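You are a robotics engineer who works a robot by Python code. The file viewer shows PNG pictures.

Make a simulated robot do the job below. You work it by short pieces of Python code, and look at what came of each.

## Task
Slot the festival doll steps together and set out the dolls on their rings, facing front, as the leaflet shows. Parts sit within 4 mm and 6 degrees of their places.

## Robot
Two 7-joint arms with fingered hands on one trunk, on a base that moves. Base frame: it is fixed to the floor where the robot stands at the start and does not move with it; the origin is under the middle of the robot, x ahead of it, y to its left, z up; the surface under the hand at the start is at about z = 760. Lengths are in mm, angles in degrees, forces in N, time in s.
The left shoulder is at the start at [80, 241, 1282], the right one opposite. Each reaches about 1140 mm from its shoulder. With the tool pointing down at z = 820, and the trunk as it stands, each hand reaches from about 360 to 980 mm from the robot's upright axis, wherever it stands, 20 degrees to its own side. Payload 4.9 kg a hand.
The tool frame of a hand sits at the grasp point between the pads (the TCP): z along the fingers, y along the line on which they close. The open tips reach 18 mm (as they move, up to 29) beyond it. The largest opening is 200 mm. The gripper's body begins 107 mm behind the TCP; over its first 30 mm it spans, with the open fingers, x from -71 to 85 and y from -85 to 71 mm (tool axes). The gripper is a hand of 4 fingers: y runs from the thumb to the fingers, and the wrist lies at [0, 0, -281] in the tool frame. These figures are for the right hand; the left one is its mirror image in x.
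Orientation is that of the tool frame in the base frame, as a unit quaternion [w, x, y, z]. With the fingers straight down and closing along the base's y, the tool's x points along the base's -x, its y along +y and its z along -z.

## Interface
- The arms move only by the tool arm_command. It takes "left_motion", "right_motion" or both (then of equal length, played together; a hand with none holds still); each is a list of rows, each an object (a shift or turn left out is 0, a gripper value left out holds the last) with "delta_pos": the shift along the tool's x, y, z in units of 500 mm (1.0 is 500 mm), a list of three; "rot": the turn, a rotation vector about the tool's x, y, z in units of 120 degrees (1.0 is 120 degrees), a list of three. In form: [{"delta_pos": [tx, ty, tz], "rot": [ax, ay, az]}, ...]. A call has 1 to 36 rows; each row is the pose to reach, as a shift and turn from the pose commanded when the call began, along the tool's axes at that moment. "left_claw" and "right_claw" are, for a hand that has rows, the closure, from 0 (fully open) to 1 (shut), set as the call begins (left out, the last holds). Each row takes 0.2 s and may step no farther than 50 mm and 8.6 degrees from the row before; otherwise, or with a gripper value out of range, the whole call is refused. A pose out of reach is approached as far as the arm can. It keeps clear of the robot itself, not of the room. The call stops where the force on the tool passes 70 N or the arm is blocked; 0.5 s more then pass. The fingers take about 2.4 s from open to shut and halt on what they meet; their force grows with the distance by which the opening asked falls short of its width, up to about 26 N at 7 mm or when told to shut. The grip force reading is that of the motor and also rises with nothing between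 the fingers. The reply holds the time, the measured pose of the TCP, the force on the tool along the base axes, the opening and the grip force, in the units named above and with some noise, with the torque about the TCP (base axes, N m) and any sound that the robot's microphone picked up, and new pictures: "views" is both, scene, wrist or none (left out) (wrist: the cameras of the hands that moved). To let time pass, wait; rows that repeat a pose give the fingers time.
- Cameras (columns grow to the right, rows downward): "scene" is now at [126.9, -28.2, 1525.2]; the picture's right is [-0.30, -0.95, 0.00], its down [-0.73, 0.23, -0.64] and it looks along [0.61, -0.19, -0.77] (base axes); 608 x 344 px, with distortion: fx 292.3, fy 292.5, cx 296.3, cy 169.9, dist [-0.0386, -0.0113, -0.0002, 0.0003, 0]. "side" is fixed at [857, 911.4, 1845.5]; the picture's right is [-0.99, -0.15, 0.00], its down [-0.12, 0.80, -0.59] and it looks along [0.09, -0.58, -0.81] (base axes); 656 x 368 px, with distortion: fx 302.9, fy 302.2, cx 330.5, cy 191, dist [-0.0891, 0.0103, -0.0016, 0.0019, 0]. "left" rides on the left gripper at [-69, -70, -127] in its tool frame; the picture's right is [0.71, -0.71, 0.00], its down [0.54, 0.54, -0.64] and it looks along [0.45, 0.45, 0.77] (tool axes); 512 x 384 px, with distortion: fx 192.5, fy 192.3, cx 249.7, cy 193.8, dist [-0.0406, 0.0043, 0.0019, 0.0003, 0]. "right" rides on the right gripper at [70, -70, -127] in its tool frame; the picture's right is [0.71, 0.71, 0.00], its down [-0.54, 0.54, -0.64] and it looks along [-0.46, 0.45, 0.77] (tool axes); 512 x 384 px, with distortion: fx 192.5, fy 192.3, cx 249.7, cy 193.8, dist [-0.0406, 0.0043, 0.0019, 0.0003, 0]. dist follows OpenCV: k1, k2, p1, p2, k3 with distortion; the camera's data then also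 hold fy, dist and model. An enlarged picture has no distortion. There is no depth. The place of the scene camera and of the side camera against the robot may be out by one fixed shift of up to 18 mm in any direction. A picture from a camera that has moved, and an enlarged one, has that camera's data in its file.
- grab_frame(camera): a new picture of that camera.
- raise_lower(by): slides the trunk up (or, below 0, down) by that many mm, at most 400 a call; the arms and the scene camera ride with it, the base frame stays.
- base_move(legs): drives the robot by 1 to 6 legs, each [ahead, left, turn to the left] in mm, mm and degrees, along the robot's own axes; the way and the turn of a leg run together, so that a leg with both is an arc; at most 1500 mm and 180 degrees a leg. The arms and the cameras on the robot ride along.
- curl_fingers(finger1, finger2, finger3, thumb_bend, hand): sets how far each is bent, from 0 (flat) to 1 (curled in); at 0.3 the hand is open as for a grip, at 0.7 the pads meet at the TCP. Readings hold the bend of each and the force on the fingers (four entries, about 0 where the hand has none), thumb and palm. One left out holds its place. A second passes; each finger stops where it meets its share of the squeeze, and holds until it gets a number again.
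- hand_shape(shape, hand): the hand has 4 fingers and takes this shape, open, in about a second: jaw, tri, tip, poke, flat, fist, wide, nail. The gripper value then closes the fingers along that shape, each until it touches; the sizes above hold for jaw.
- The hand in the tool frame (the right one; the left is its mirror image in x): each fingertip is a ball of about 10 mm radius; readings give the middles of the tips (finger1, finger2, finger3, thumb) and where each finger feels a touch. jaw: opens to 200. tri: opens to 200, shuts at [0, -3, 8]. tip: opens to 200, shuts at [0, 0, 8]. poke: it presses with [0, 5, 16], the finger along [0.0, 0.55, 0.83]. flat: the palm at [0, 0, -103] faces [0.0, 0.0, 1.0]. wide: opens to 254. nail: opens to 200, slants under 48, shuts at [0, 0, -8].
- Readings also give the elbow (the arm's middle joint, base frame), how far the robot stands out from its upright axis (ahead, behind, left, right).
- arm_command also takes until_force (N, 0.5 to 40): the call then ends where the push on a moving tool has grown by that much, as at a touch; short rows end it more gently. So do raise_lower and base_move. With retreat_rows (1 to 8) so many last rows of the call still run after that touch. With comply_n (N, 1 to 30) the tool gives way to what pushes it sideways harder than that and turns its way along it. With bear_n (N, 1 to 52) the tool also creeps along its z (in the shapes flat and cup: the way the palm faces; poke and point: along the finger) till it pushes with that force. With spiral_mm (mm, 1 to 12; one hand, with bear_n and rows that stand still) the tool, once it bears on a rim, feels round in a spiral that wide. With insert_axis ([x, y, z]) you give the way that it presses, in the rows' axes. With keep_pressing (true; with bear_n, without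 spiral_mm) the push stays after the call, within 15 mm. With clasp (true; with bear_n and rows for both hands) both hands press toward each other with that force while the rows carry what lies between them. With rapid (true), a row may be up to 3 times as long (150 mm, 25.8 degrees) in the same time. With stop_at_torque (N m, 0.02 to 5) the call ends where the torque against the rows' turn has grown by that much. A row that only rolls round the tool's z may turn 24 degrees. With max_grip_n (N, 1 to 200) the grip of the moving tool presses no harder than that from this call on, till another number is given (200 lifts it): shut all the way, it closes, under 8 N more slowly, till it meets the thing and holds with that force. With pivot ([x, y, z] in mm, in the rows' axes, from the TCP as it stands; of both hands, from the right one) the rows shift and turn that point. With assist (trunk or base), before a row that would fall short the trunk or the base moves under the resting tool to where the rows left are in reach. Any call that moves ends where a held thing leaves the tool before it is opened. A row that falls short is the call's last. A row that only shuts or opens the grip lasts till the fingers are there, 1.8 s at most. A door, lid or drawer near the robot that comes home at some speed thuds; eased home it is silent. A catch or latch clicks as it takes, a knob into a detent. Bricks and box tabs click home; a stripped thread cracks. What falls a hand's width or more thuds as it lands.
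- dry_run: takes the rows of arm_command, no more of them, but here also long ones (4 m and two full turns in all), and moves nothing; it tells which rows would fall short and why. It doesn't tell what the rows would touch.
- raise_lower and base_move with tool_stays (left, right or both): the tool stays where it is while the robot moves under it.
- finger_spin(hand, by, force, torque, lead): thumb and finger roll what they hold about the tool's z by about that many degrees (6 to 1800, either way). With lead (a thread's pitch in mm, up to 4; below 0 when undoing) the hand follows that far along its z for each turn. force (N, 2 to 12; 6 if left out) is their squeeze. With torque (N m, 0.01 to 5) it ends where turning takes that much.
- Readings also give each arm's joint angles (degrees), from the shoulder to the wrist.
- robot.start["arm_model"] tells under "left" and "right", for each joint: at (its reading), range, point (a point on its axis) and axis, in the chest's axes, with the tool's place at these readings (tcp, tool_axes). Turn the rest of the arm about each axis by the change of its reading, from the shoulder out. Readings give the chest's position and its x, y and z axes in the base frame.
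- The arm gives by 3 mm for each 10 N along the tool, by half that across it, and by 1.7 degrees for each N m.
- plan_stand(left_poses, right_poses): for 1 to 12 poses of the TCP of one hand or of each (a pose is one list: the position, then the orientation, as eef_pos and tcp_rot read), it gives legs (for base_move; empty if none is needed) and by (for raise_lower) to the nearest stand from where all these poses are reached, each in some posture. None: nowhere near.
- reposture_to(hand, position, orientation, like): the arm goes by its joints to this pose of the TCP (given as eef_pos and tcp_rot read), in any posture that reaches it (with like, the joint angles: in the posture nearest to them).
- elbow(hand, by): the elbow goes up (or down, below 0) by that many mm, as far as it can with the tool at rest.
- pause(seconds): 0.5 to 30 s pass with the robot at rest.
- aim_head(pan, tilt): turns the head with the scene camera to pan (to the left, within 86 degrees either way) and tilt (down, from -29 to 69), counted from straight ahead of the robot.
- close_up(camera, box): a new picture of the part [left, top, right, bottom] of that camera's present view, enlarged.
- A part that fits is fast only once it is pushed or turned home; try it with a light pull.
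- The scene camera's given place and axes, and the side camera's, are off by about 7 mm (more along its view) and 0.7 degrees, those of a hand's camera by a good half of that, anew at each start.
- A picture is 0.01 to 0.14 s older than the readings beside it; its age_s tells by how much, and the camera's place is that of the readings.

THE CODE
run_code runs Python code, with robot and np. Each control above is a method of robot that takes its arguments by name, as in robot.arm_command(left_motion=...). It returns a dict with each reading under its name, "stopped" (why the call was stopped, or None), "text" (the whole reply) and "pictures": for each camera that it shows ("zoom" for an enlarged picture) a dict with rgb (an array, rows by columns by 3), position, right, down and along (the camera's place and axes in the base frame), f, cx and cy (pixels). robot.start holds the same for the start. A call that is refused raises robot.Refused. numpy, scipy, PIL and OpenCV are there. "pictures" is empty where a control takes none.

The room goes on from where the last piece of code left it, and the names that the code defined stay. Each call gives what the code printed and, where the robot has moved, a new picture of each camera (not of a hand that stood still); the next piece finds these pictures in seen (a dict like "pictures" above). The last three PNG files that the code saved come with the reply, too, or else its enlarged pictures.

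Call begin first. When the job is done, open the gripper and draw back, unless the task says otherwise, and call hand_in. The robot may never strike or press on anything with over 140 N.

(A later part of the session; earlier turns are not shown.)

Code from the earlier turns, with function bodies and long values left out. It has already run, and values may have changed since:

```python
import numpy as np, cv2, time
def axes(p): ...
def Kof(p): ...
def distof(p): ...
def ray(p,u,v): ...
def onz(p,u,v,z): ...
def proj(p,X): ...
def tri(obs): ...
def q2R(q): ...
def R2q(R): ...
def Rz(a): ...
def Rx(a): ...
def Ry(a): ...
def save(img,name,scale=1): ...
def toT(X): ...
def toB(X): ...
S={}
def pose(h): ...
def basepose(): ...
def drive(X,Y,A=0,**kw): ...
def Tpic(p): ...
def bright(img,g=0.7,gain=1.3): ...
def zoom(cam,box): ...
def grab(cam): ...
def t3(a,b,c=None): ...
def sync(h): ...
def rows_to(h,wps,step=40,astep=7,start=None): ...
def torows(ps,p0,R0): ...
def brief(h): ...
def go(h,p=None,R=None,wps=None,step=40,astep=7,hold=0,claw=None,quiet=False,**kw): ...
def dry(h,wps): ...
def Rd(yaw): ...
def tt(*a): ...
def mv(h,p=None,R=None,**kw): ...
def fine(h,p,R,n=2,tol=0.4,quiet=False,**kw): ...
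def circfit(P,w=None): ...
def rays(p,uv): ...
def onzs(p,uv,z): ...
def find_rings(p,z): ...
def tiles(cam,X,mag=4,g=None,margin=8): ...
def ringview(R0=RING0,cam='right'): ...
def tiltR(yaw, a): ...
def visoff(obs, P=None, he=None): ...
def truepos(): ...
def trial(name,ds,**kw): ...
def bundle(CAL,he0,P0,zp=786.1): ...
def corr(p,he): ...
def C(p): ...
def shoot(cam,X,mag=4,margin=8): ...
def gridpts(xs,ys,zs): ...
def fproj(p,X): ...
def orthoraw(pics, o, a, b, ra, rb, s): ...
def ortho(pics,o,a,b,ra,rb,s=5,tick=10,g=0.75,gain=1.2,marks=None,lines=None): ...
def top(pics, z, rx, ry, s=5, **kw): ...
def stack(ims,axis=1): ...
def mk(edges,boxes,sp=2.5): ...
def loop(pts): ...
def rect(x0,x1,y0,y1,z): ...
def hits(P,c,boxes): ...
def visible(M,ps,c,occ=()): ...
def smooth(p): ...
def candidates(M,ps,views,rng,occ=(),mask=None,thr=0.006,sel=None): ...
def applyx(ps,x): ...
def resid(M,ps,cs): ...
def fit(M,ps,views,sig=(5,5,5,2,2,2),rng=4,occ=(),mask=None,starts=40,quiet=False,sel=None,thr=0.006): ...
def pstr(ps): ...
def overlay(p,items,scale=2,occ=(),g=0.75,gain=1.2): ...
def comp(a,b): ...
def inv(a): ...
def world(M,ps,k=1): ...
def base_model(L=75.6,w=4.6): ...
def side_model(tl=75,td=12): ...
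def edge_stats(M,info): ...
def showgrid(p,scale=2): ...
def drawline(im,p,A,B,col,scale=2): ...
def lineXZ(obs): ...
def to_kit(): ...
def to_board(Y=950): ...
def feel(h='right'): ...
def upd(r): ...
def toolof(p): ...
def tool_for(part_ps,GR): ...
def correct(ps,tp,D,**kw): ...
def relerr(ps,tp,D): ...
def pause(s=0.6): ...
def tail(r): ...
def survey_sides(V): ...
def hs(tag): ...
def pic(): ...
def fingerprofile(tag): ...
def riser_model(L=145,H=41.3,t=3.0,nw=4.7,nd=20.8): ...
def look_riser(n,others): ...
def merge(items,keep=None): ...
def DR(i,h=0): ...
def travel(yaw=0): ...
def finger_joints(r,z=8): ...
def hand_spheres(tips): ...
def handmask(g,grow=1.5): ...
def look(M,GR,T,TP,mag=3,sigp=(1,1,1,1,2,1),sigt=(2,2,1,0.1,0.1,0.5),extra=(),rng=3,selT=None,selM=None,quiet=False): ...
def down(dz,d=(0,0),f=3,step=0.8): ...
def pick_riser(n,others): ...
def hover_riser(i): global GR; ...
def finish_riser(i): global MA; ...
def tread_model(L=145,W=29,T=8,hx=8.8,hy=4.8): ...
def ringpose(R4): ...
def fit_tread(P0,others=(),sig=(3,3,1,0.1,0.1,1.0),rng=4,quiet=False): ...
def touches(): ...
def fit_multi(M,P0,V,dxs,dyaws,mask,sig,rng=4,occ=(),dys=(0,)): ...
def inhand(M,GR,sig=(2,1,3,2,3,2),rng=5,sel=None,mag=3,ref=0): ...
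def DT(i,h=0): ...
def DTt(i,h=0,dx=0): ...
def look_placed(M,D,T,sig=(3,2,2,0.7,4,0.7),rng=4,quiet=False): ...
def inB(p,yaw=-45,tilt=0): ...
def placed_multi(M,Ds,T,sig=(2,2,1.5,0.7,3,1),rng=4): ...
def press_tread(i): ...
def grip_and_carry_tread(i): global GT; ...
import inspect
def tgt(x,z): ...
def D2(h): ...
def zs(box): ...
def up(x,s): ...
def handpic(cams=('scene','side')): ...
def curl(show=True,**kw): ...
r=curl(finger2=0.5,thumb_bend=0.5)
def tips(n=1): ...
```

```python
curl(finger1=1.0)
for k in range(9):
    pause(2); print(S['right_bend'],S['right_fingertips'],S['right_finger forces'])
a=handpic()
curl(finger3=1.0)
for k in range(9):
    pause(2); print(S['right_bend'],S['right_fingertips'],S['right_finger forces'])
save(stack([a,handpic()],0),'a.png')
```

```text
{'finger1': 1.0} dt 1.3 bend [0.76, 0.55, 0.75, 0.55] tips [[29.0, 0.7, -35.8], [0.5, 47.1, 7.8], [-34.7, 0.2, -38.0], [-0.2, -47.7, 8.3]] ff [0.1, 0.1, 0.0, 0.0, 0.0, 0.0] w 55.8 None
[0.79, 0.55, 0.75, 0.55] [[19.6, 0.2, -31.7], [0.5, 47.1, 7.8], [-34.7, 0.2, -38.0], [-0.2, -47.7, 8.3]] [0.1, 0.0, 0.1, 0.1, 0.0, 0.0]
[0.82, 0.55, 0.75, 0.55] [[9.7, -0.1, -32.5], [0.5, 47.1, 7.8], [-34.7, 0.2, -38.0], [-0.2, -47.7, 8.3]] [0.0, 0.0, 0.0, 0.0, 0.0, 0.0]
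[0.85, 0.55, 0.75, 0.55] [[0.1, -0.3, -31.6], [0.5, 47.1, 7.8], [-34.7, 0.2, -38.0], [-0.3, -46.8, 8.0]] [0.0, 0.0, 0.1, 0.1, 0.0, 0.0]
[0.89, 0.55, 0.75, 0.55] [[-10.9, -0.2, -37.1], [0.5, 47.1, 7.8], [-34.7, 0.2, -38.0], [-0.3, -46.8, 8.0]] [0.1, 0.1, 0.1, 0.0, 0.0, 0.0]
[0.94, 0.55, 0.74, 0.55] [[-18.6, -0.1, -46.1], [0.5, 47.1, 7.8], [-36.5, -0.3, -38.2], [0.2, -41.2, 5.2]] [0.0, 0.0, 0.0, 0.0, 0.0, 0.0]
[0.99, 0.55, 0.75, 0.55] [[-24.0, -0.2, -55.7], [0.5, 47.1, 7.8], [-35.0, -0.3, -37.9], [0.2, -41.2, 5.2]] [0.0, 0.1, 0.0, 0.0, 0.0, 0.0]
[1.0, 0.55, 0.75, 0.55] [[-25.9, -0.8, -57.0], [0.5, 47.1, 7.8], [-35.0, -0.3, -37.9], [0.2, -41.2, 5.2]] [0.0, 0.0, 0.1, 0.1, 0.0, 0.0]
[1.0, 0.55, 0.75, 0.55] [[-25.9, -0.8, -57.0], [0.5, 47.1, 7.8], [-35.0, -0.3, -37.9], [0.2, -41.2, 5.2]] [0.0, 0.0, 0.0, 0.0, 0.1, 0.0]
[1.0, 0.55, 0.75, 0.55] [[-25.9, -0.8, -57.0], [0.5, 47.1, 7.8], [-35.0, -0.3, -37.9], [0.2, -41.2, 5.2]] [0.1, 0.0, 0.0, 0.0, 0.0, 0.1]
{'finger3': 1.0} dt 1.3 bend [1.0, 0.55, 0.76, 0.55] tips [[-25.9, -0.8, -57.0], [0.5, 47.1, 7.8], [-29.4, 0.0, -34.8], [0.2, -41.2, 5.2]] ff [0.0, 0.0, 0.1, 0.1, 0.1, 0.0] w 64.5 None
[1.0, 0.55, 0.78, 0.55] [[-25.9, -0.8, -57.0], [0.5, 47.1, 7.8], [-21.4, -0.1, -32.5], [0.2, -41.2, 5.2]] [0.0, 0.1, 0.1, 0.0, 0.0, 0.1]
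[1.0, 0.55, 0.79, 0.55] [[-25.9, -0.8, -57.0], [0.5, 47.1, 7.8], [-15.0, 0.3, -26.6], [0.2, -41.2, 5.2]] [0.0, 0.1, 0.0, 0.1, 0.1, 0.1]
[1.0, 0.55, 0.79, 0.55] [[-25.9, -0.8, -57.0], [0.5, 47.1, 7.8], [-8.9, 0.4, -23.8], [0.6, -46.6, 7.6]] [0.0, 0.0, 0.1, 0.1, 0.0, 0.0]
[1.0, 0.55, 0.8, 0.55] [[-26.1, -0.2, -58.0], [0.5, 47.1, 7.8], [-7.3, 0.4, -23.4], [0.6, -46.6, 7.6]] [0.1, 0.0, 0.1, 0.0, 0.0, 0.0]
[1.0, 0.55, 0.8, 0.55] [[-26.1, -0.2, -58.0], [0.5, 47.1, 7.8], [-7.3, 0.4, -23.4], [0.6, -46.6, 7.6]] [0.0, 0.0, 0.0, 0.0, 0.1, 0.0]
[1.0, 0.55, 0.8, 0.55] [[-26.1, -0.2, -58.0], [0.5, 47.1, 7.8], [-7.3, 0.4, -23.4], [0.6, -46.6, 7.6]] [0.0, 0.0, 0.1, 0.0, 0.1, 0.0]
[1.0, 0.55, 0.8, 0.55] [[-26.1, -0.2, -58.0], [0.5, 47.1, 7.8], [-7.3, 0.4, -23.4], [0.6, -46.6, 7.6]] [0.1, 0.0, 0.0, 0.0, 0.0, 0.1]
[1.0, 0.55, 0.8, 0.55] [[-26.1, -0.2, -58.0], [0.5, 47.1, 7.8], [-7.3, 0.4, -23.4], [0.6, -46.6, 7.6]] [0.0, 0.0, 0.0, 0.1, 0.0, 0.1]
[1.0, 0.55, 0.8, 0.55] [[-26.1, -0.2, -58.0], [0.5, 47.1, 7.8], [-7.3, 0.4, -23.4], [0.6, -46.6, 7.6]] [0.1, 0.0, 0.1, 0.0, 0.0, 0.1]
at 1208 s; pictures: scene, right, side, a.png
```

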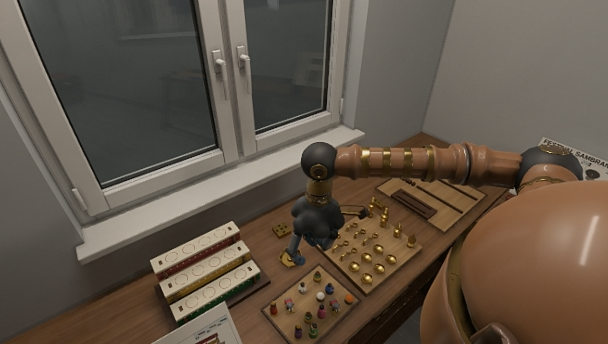

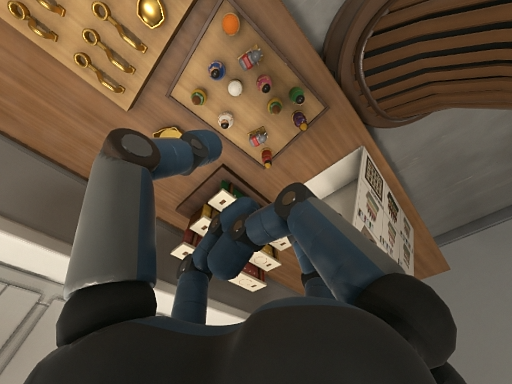

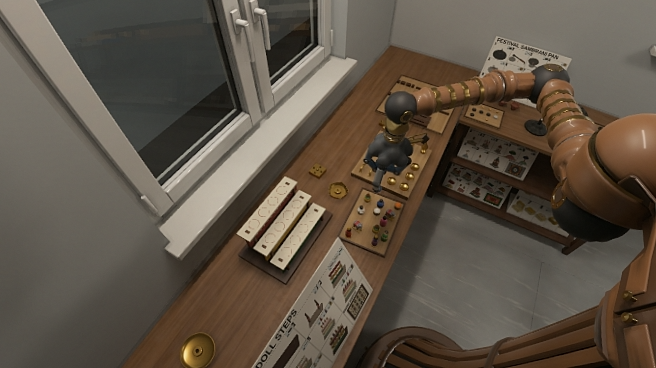

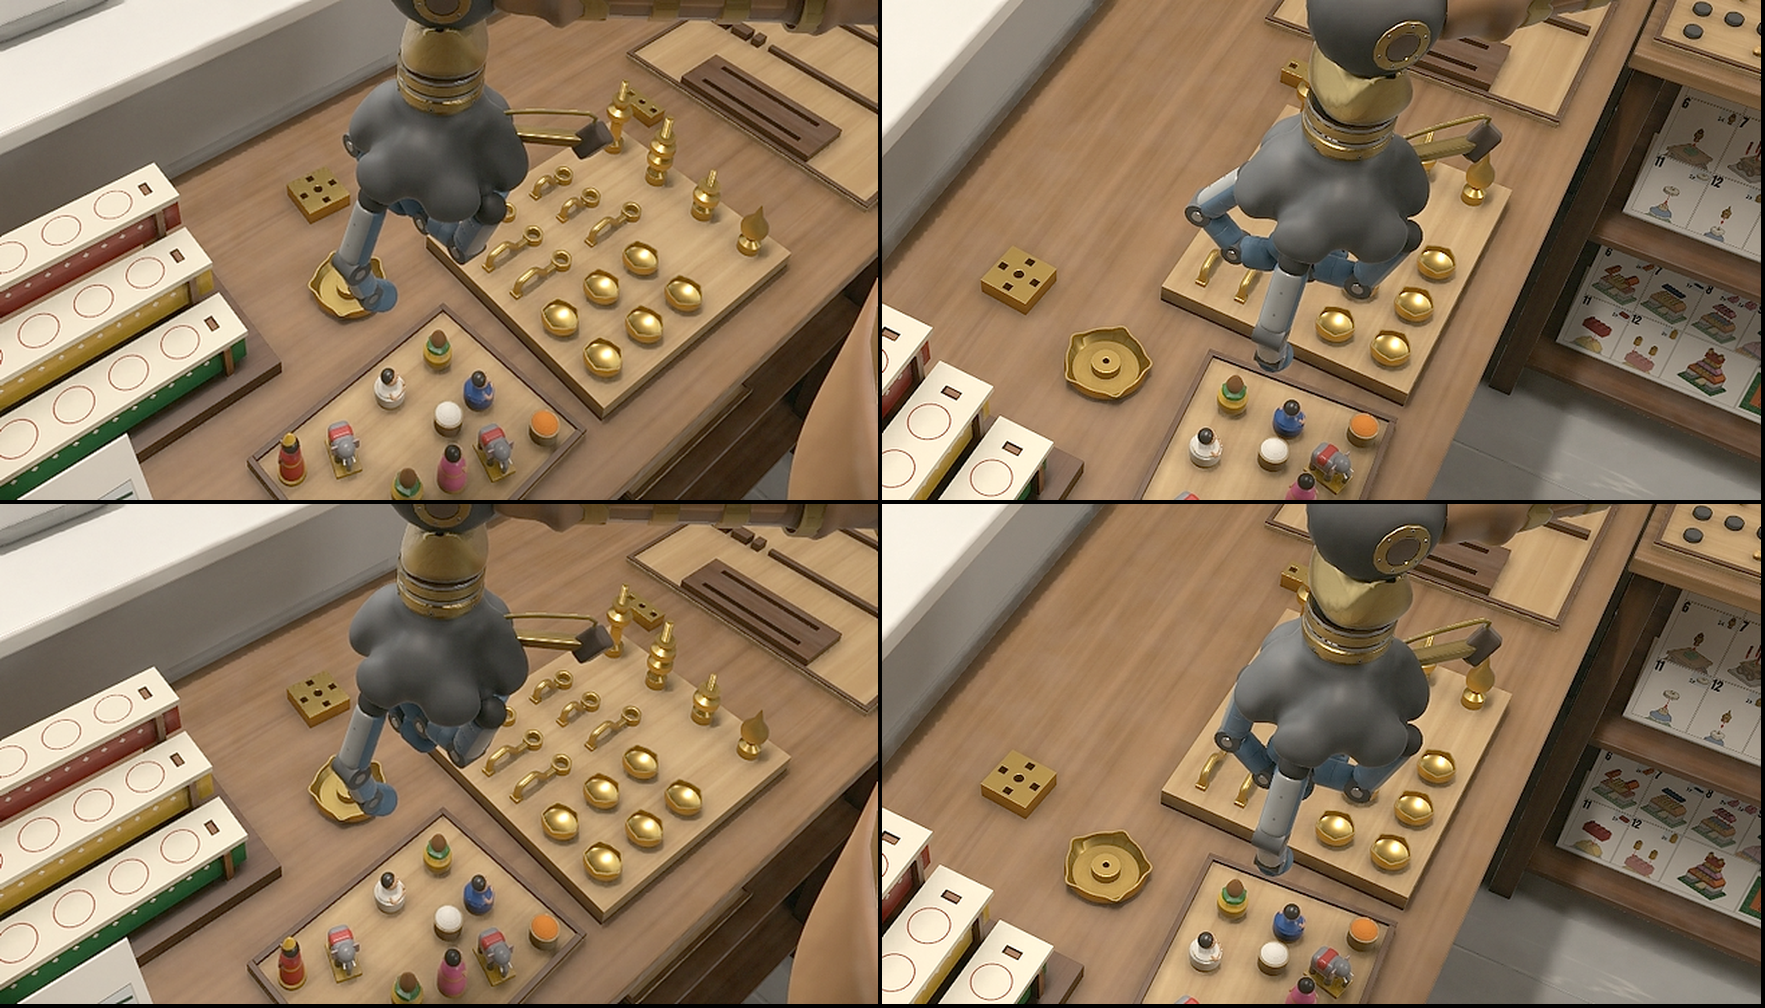

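```python
curl(finger3=0.6); pause(6); curl(finger1=0.6); pause(12); print(S['right_bend'],S['right_fingertips'])
r=robot.hand_shape(shape='jaw',hand='right'); upd(r); pause(2); feel()
DP={'red':(703,623),'eleA':(686,575),'white':(708,499),'kalA':(709,431),'wbask':(647,472),'blue':(649,428),'kalB':(616,553),'pink':(604,506),'eleB':(593,460),'obask':(580,404),'purple':(597,607),'green':(572,567)}
DV={k:[] for k in DP}
def dshot(k,g=None,cen=None,mag=6):
    g=g or grab('right')
    c=np.array([*DP[k][:2],798.]) if cen is None else cen
    d=(c-g['position'])@g['along']
    if d<20: return None
    uv=proj(g,c[None])[0]
    rad=42*192/d
    w=max(512/mag,2*rad*4/3); h=w*0.75
    if not(8<uv[0]<504 and 8<uv[1]<376): return None
    l=np.clip(uv[0]-w/2,0,512-w); t=np.clip(uv[1]-h/2,0,384-h)
    return zoom('right',[int(round(l)),int(round(t)),int(round(l+w)),int(round(t+h))])
def survey(keys=None):
    g=grab('right')
    for k in keys or DP:
        z=dshot(k,g)
        if z is not None: DV[k].append(z)
sync('right')
go('right',[470,510,900],Rd(-45),step=20,hold=3,claw=0.0)
survey()
z=DV['red'][-1]; print({k:(v if k!='rgb' else v.shape) for k,v in z.items()})
ks=list(DP)
save(stack([stack([DV[k][-1]['rgb'][::-1,::-1] for k in ks[i:i+3]]) for i in (0,3,6,9)],0),'a.png')
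```

```text
{'finger3': 0.6} dt 1.3 bend [1.0, 0.55, 0.76, 0.55] tips [[-26.1, -0.2, -58.0], [0.5, 47.1, 7.8], [-15.3, -0.2, -16.5], [0.6, -46.6, 7.6]] ff [0.0, 0.1, 0.0, 0.0, 0.0, 0.0] w 69.8 None
{'finger1': 0.6} dt 1.3 bend [0.95, 0.55, 0.65, 0.55] tips [[-22.6, 0.2, -46.6], [0.5, 47.1, 7.8], [-27.7, 0.4, 1.7], [0.6, -46.6, 7.6]] ff [0.1, 0.1, 0.0, 0.0, 0.0, 0.0] w 60.4 None
[0.6, 0.55, 0.6, 0.55] [[35.3, -0.5, 7.8], [0.5, 47.1, 7.8], [-34.9, -0.4, 7.8], [0.6, -46.6, 7.6]]
r p=[ 644.08  513.03 1059.7 ] zyx=[-0.28  0.07 -0.25] F=[ 0.01 -0.32  1.2 ] M=[-0.03 -0.03 -0.01] w=198.9 g=0.0 tips [[109.6, 0.3, 9.7], [0.1, 109.8, 7.9], [-109.2, -0.5, 7.9], [-0.2, -109.8, 8.3]] ff [0.0, 0.0, 0.0, 0.0, 0.0, 0.1] touch None
r p=[468.17 509.23 901.4 ] zyx=[-44.68   0.09   0.14] F=[-0.48  0.15  0.3 ] M=[-0.01  0.04 -0.03] w=198.9 g=0.1
{'position': array([ 369.15,  507.89, 1026.8 ]), 'right': array([-0.01,  1.  ,  0.  ]), 'down': array([0.77, 0.  , 0.64]), 'along': array([ 0.64,  0.01, -0.77]), 'f': 1132.3, 'cx': -71.0, 'cy': -131.0, 'age_s': 0.043, 'rgb': (384, 512, 3), 'cam': 'right', 'tool': (array([468.17, 509.23, 901.4 ]), array([[-0.71,  0.7 , -0.  ],
       [ 0.7 ,  0.71,  0.  ],
       [ 0.  ,  0.  , -1.  ]]))}
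at 1235 s; pictures: scene, right, side, a.png
```

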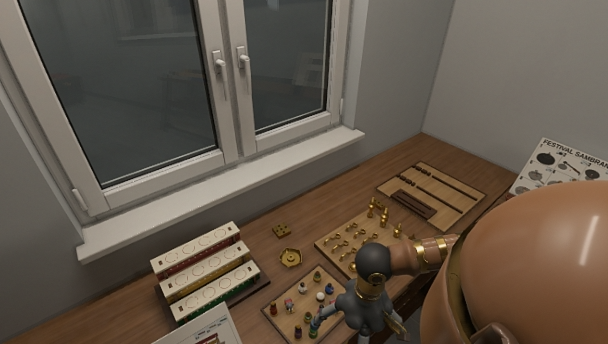

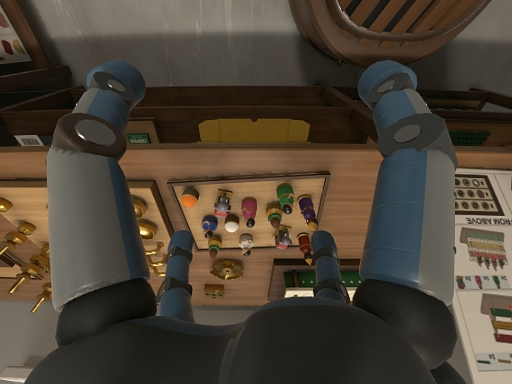

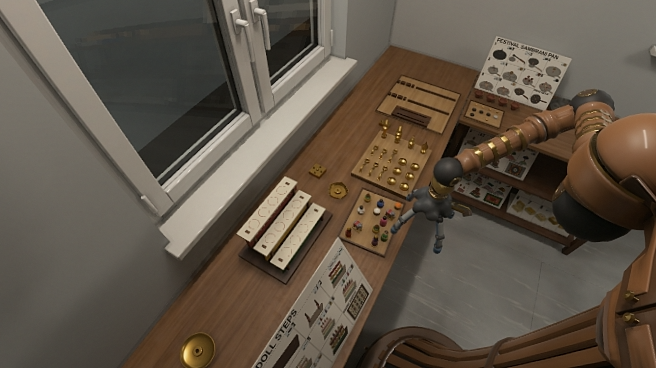

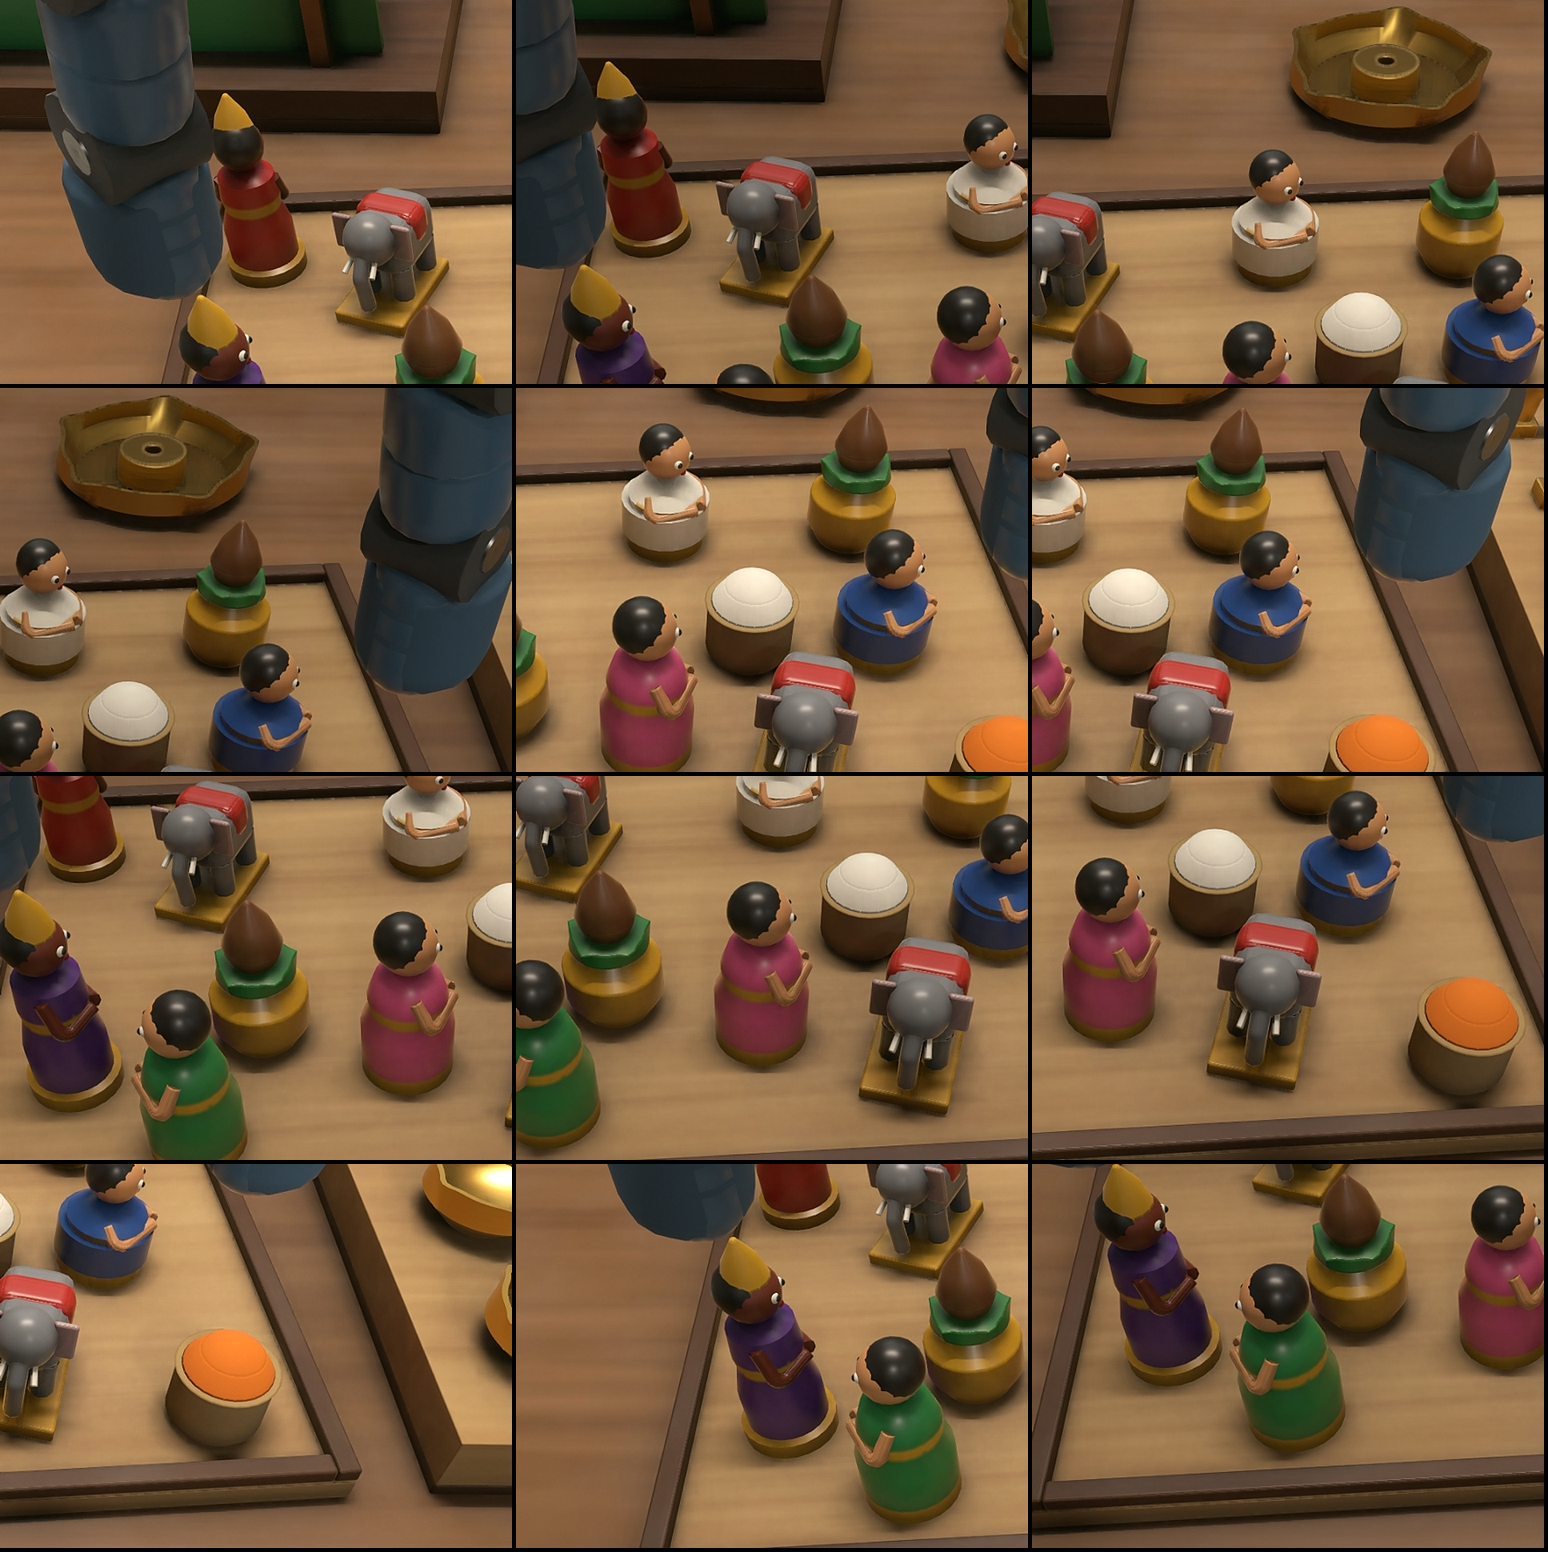

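```python
go('right',wps=[([520,480,960],Rd(-45)),([640,400,960],Rd(45))],step=20,hold=1)
go('right',[640,380,905],Rd(45),step=15,hold=3); survey()
ks=list(DP); print([len(DV[k]) for k in ks])
save(stack([stack([DV[k][-1]['rgb'][::-1,::-1] for k in ks[i:i+3]]) for i in (0,3,6,9)],0),'a.png')
go('right',wps=[([640,450,960],Rd(45)),([640,500,960],Rd(-45)),([640,570,960],Rd(-135))],step=20,hold=1)
go('right',[640,600,905],Rd(-135),step=15,hold=3); survey()
print([len(DV[k]) for k in ks], S['right_joint angles'])
save(stack([stack([DV[k][-1]['rgb'][::-1,::-1] for k in ks[i:i+3]]) for i in (0,3,6,9)],0),'b.png')
```

```text
r p=[639.06 401.38 959.9 ] zyx=[45.29 -0.23  0.28] F=[-0.74 -0.59  0.1 ] M=[ 0.01  0.05 -0.01] w=198.9 g=0.0
r p=[639.14 380.12 905.8 ] zyx=[45.29 -0.07  0.32] F=[-0.03  0.09  0.2 ] M=[-0.01 -0.01  0.03] w=198.9 g=0.1
[2, 2, 2, 2, 2, 2, 2, 2, 2, 2, 2, 2]
r p=[636.94 569.49 959.7 ] zyx=[-135.04   -0.12   -0.19] F=[ 1.6  -0.59  0.9 ] M=[0.01 0.04 0.03] w=198.9 g=0.0
r p=[637.4  601.26 905.7 ] zyx=[-134.93   -0.12   -0.19] F=[-0.72 -0.37  0.3 ] M=[ 0.   -0.03 -0.04] w=198.9 g=0.1
[3, 3, 3, 3, 3, 3, 3, 3, 3, 3, 3, 3] [77.4, 69.4, -113.2, 123.9, 59.7, -83.6, 97.5]
at 1251 s; pictures: scene, right, side, a.png, b.png
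```

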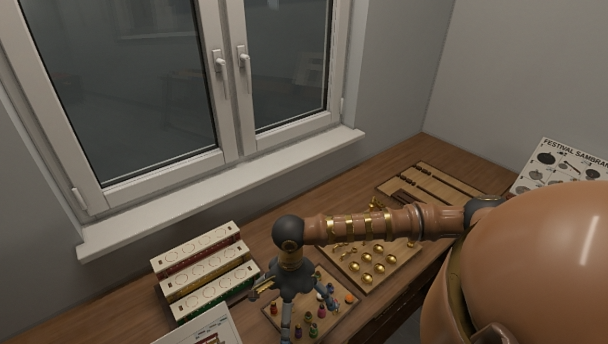

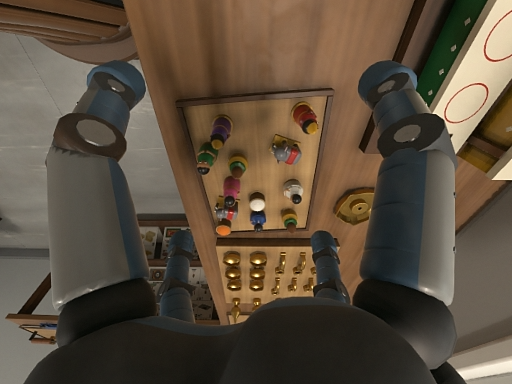

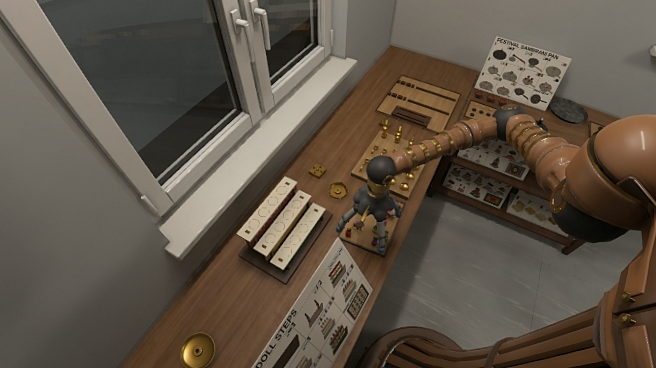

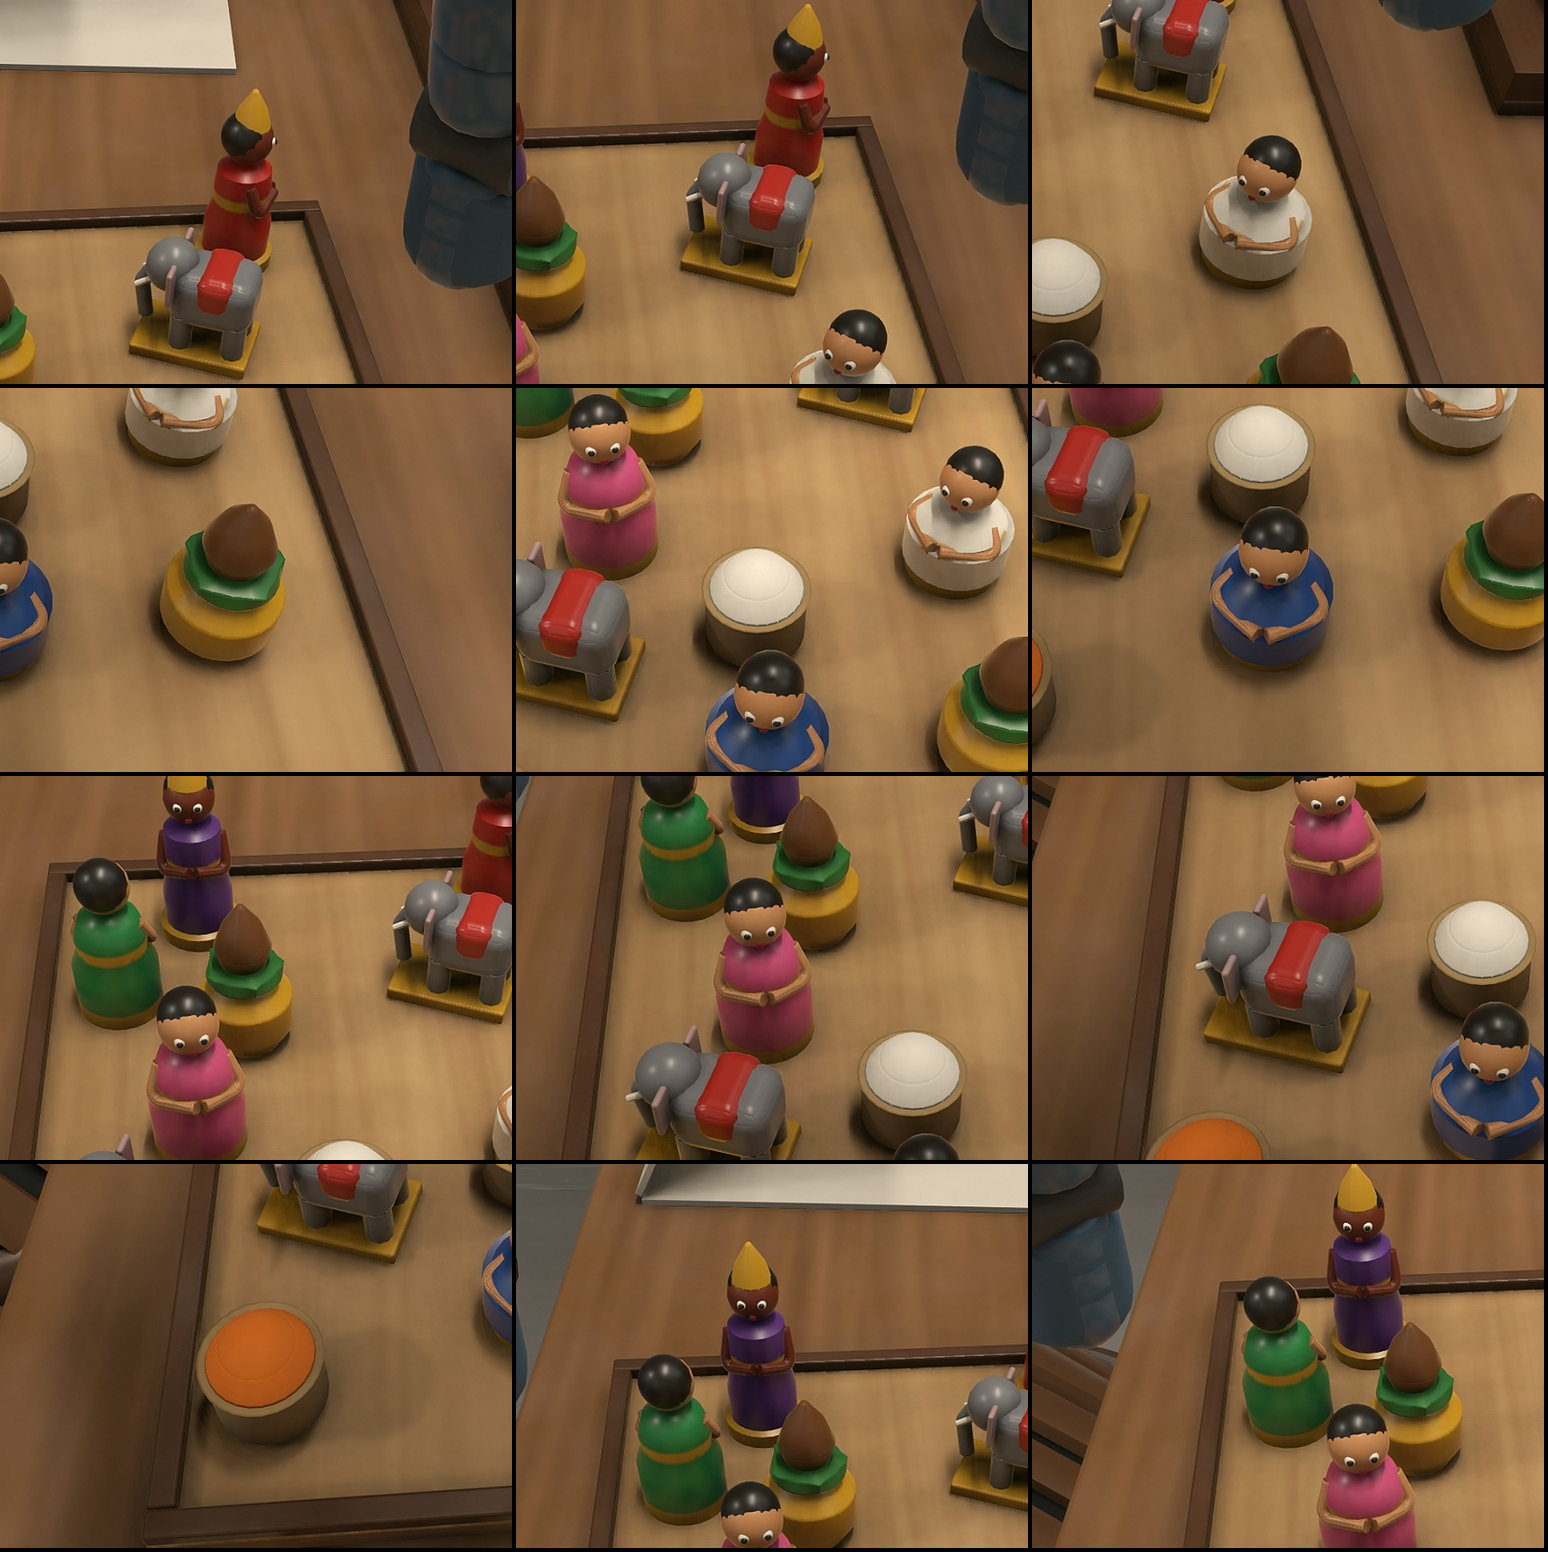

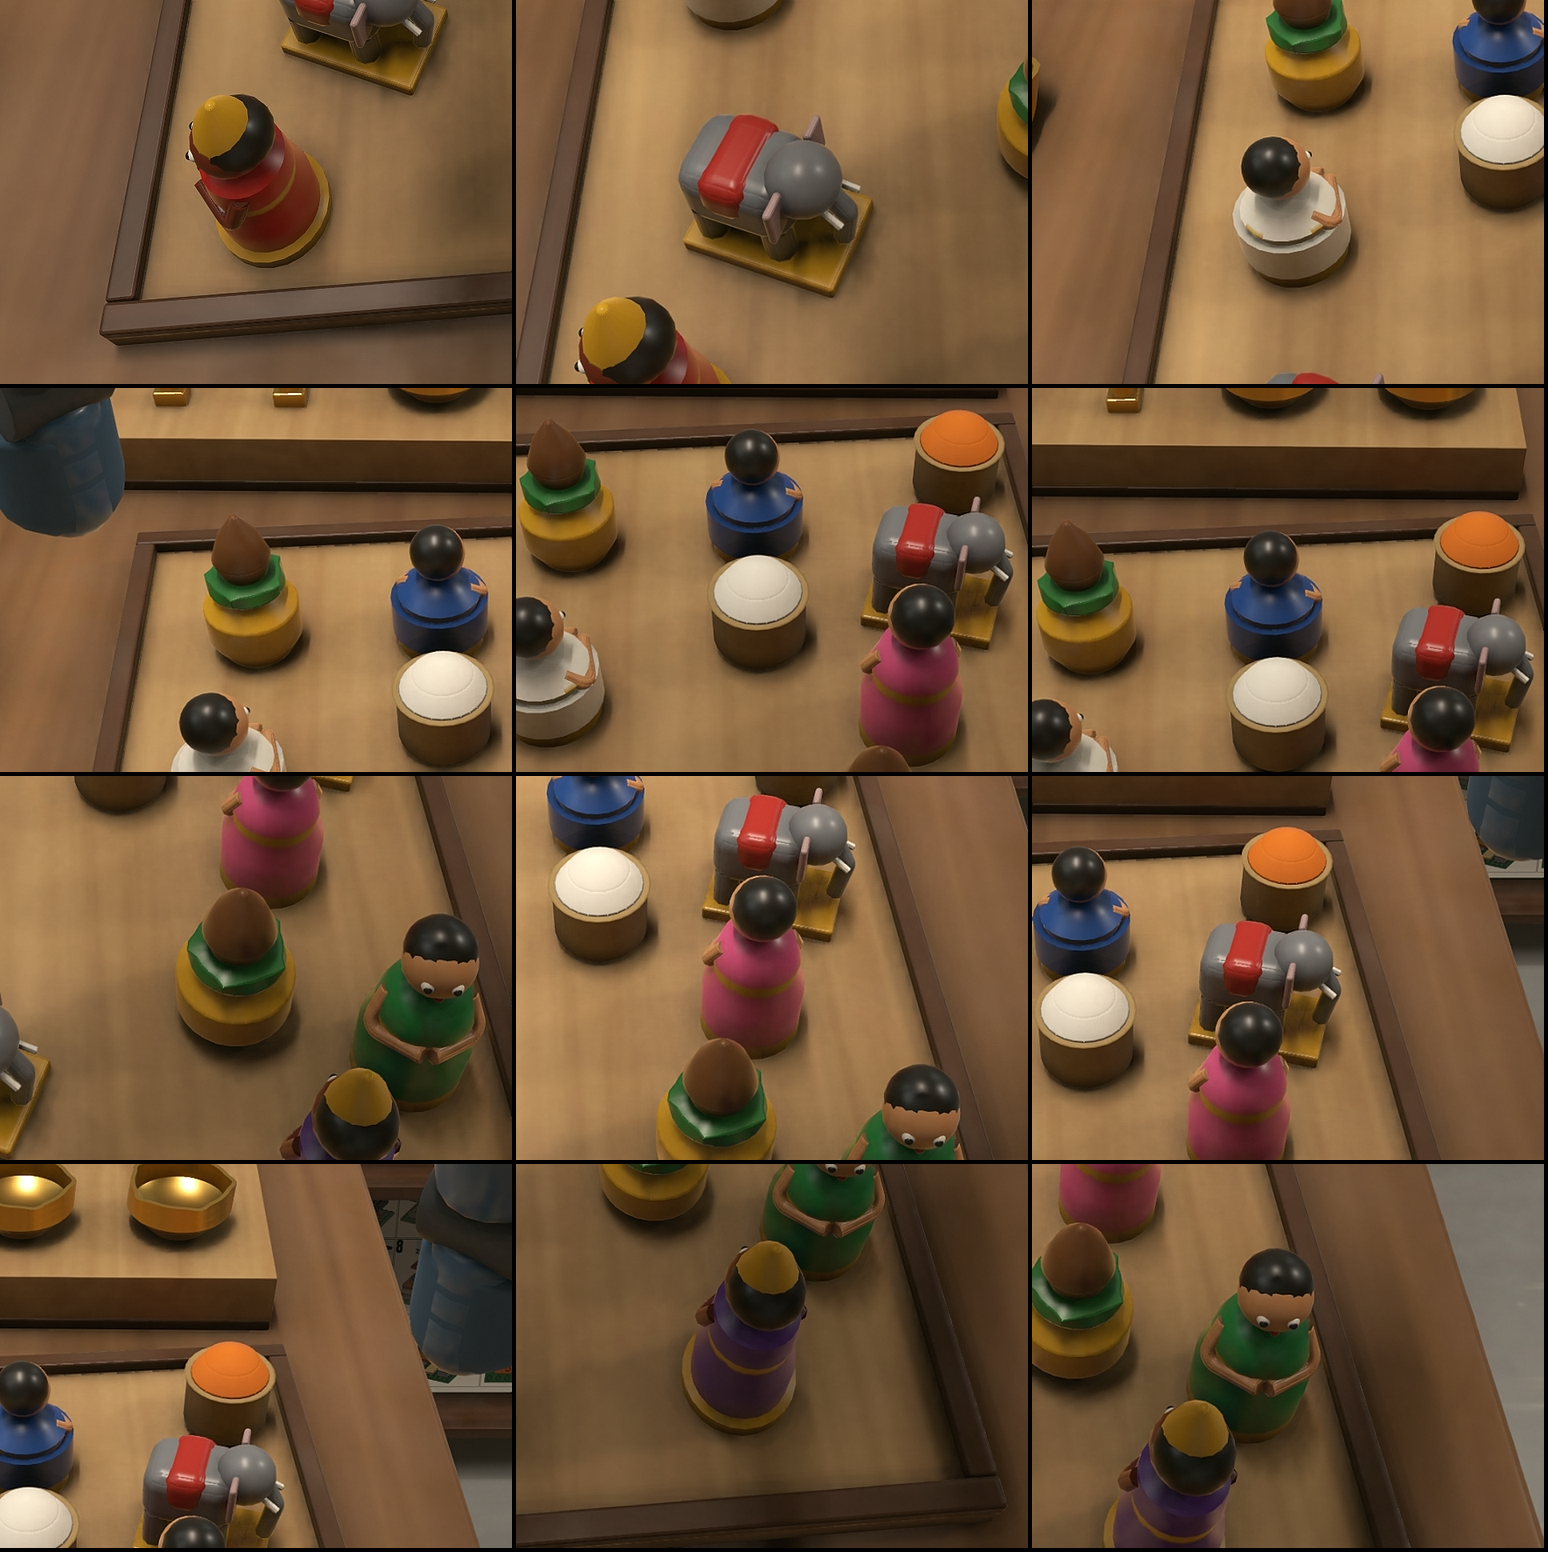

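```python
import cv2
def vplane(z,c,s=7,w=24,h0=-14,h1=92,z0=768):
    d=np.array([c[0],c[1],0.])-z['position']*[1,1,0]; d/=np.linalg.norm(d); a=np.array([d[1],-d[0],0])
    u=np.arange(-w,w,1/s)+0.5/s; v=np.arange(h1,h0,-1/s)-0.5/s
    P=np.array([c[0],c[1],z0])+u[None,:,None]*a+v[:,None,None]*np.array([0,0,1.])
    uv=proj(z,P.reshape(-1,3)).reshape(len(v),len(u),2).astype(np.float32)
    im=cv2.remap(z['rgb'],uv[...,0],uv[...,1],cv2.INTER_CUBIC); im=np.ascontiguousarray(bright(im,0.75,1.15))
    for hh in range(-10,h1,10):
        y=int(round((h1-hh)*s)); cv2.putText(im,str(hh),(0,y+4),0,0.4,(255,255,0),1)
        for uu in range(-20,21,5):
            x=int(round((uu+w)*s)); cv2.drawMarker(im,(x,y),(0,255,255),cv2.MARKER_CROSS,7 if uu%10==0 else 3,1)
    return im
save(stack([vplane(DV[k][j],DP[k]) for k,j in (('purple',0),('purple',1),('red',0),('pink',0),('pink',1))]),'a.png')
save(stack([vplane(DV[k][j],DP[k],h1=70) for k,j in (('white',0),('white',1),('kalA',0),('kalA',2),('wbask',0))]),'b.png')
```

```text
at 1251 s; pictures: a.png, b.png
```

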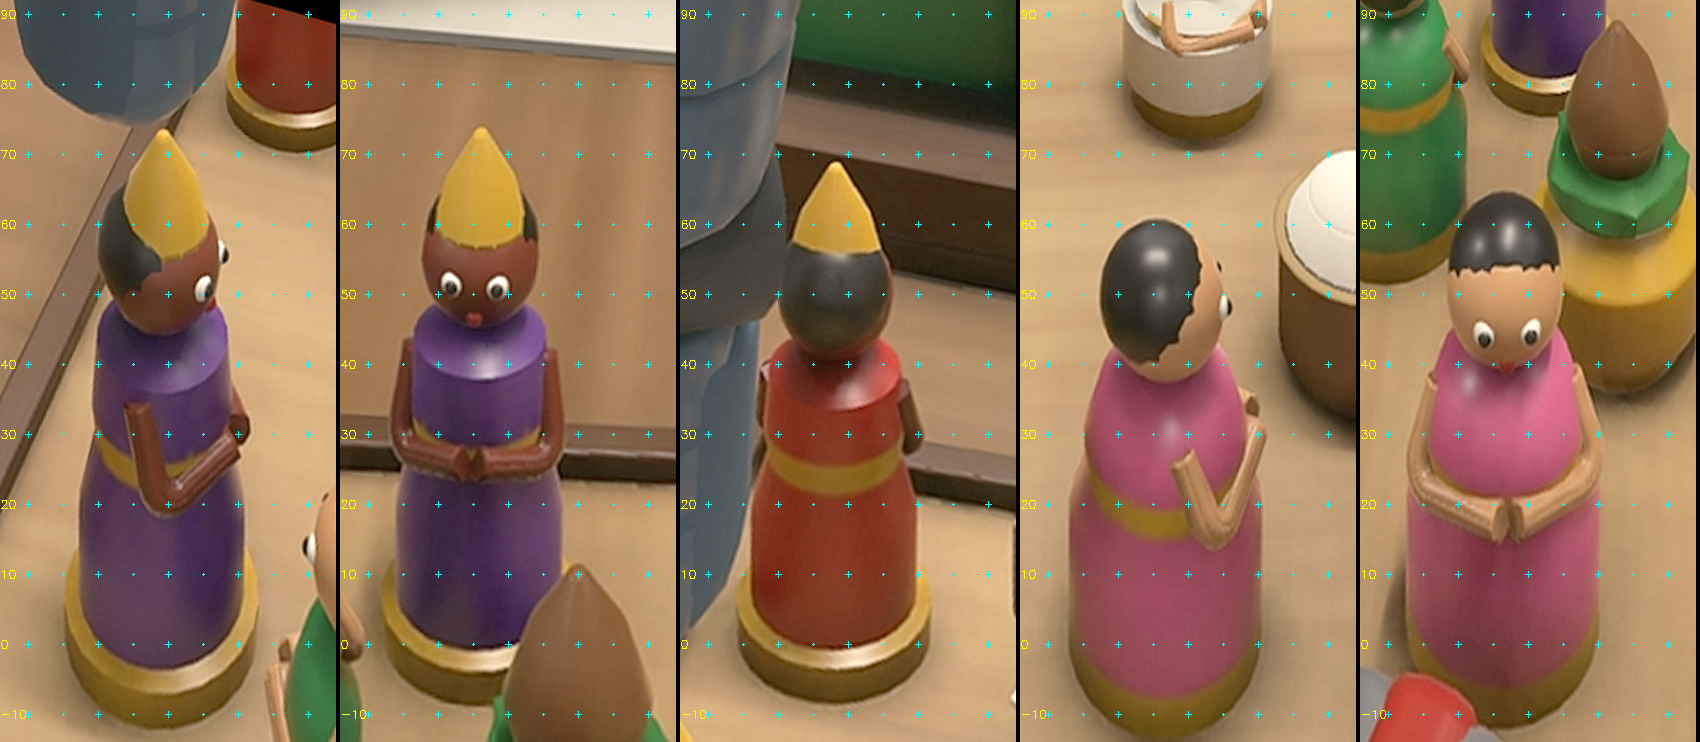

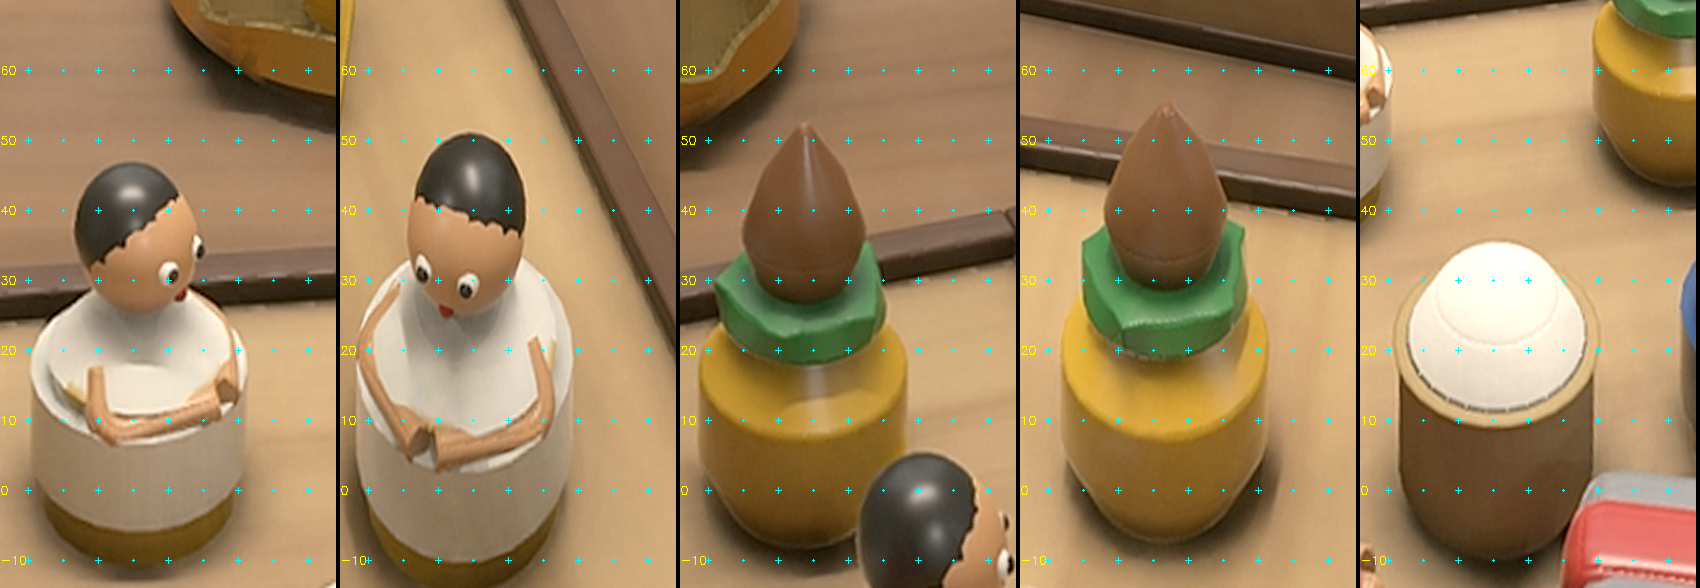

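```python
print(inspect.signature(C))
for k in DV: DV[k]=[z if z.get('corrected') else C(z) for z in DV[k]]
print(DV['red'][0]['position'],DV['red'][0].get('corrected'))
_dshot=dshot
def dshot(k,g=None,cen=None,mag=6):
    g=g or grab('right'); g=g if g.get('corrected') else C(g)
    z=_dshot(k,g,cen,mag); return None if z is None else C(z)
save(stack([vplane(DV[k][j],DP[k]) for k,j in (('purple',0),('purple',1),('red',0),('pink',0),('pink',1))]),'a.png')
save(stack([vplane(DV[k][j],DP[k],h1=70) for k,j in (('white',0),('white',1),('kalA',0),('kalA',2),('wbask',0))]),'b.png')
```

```text
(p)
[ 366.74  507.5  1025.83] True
at 1251 s; pictures: a.png, b.png
```

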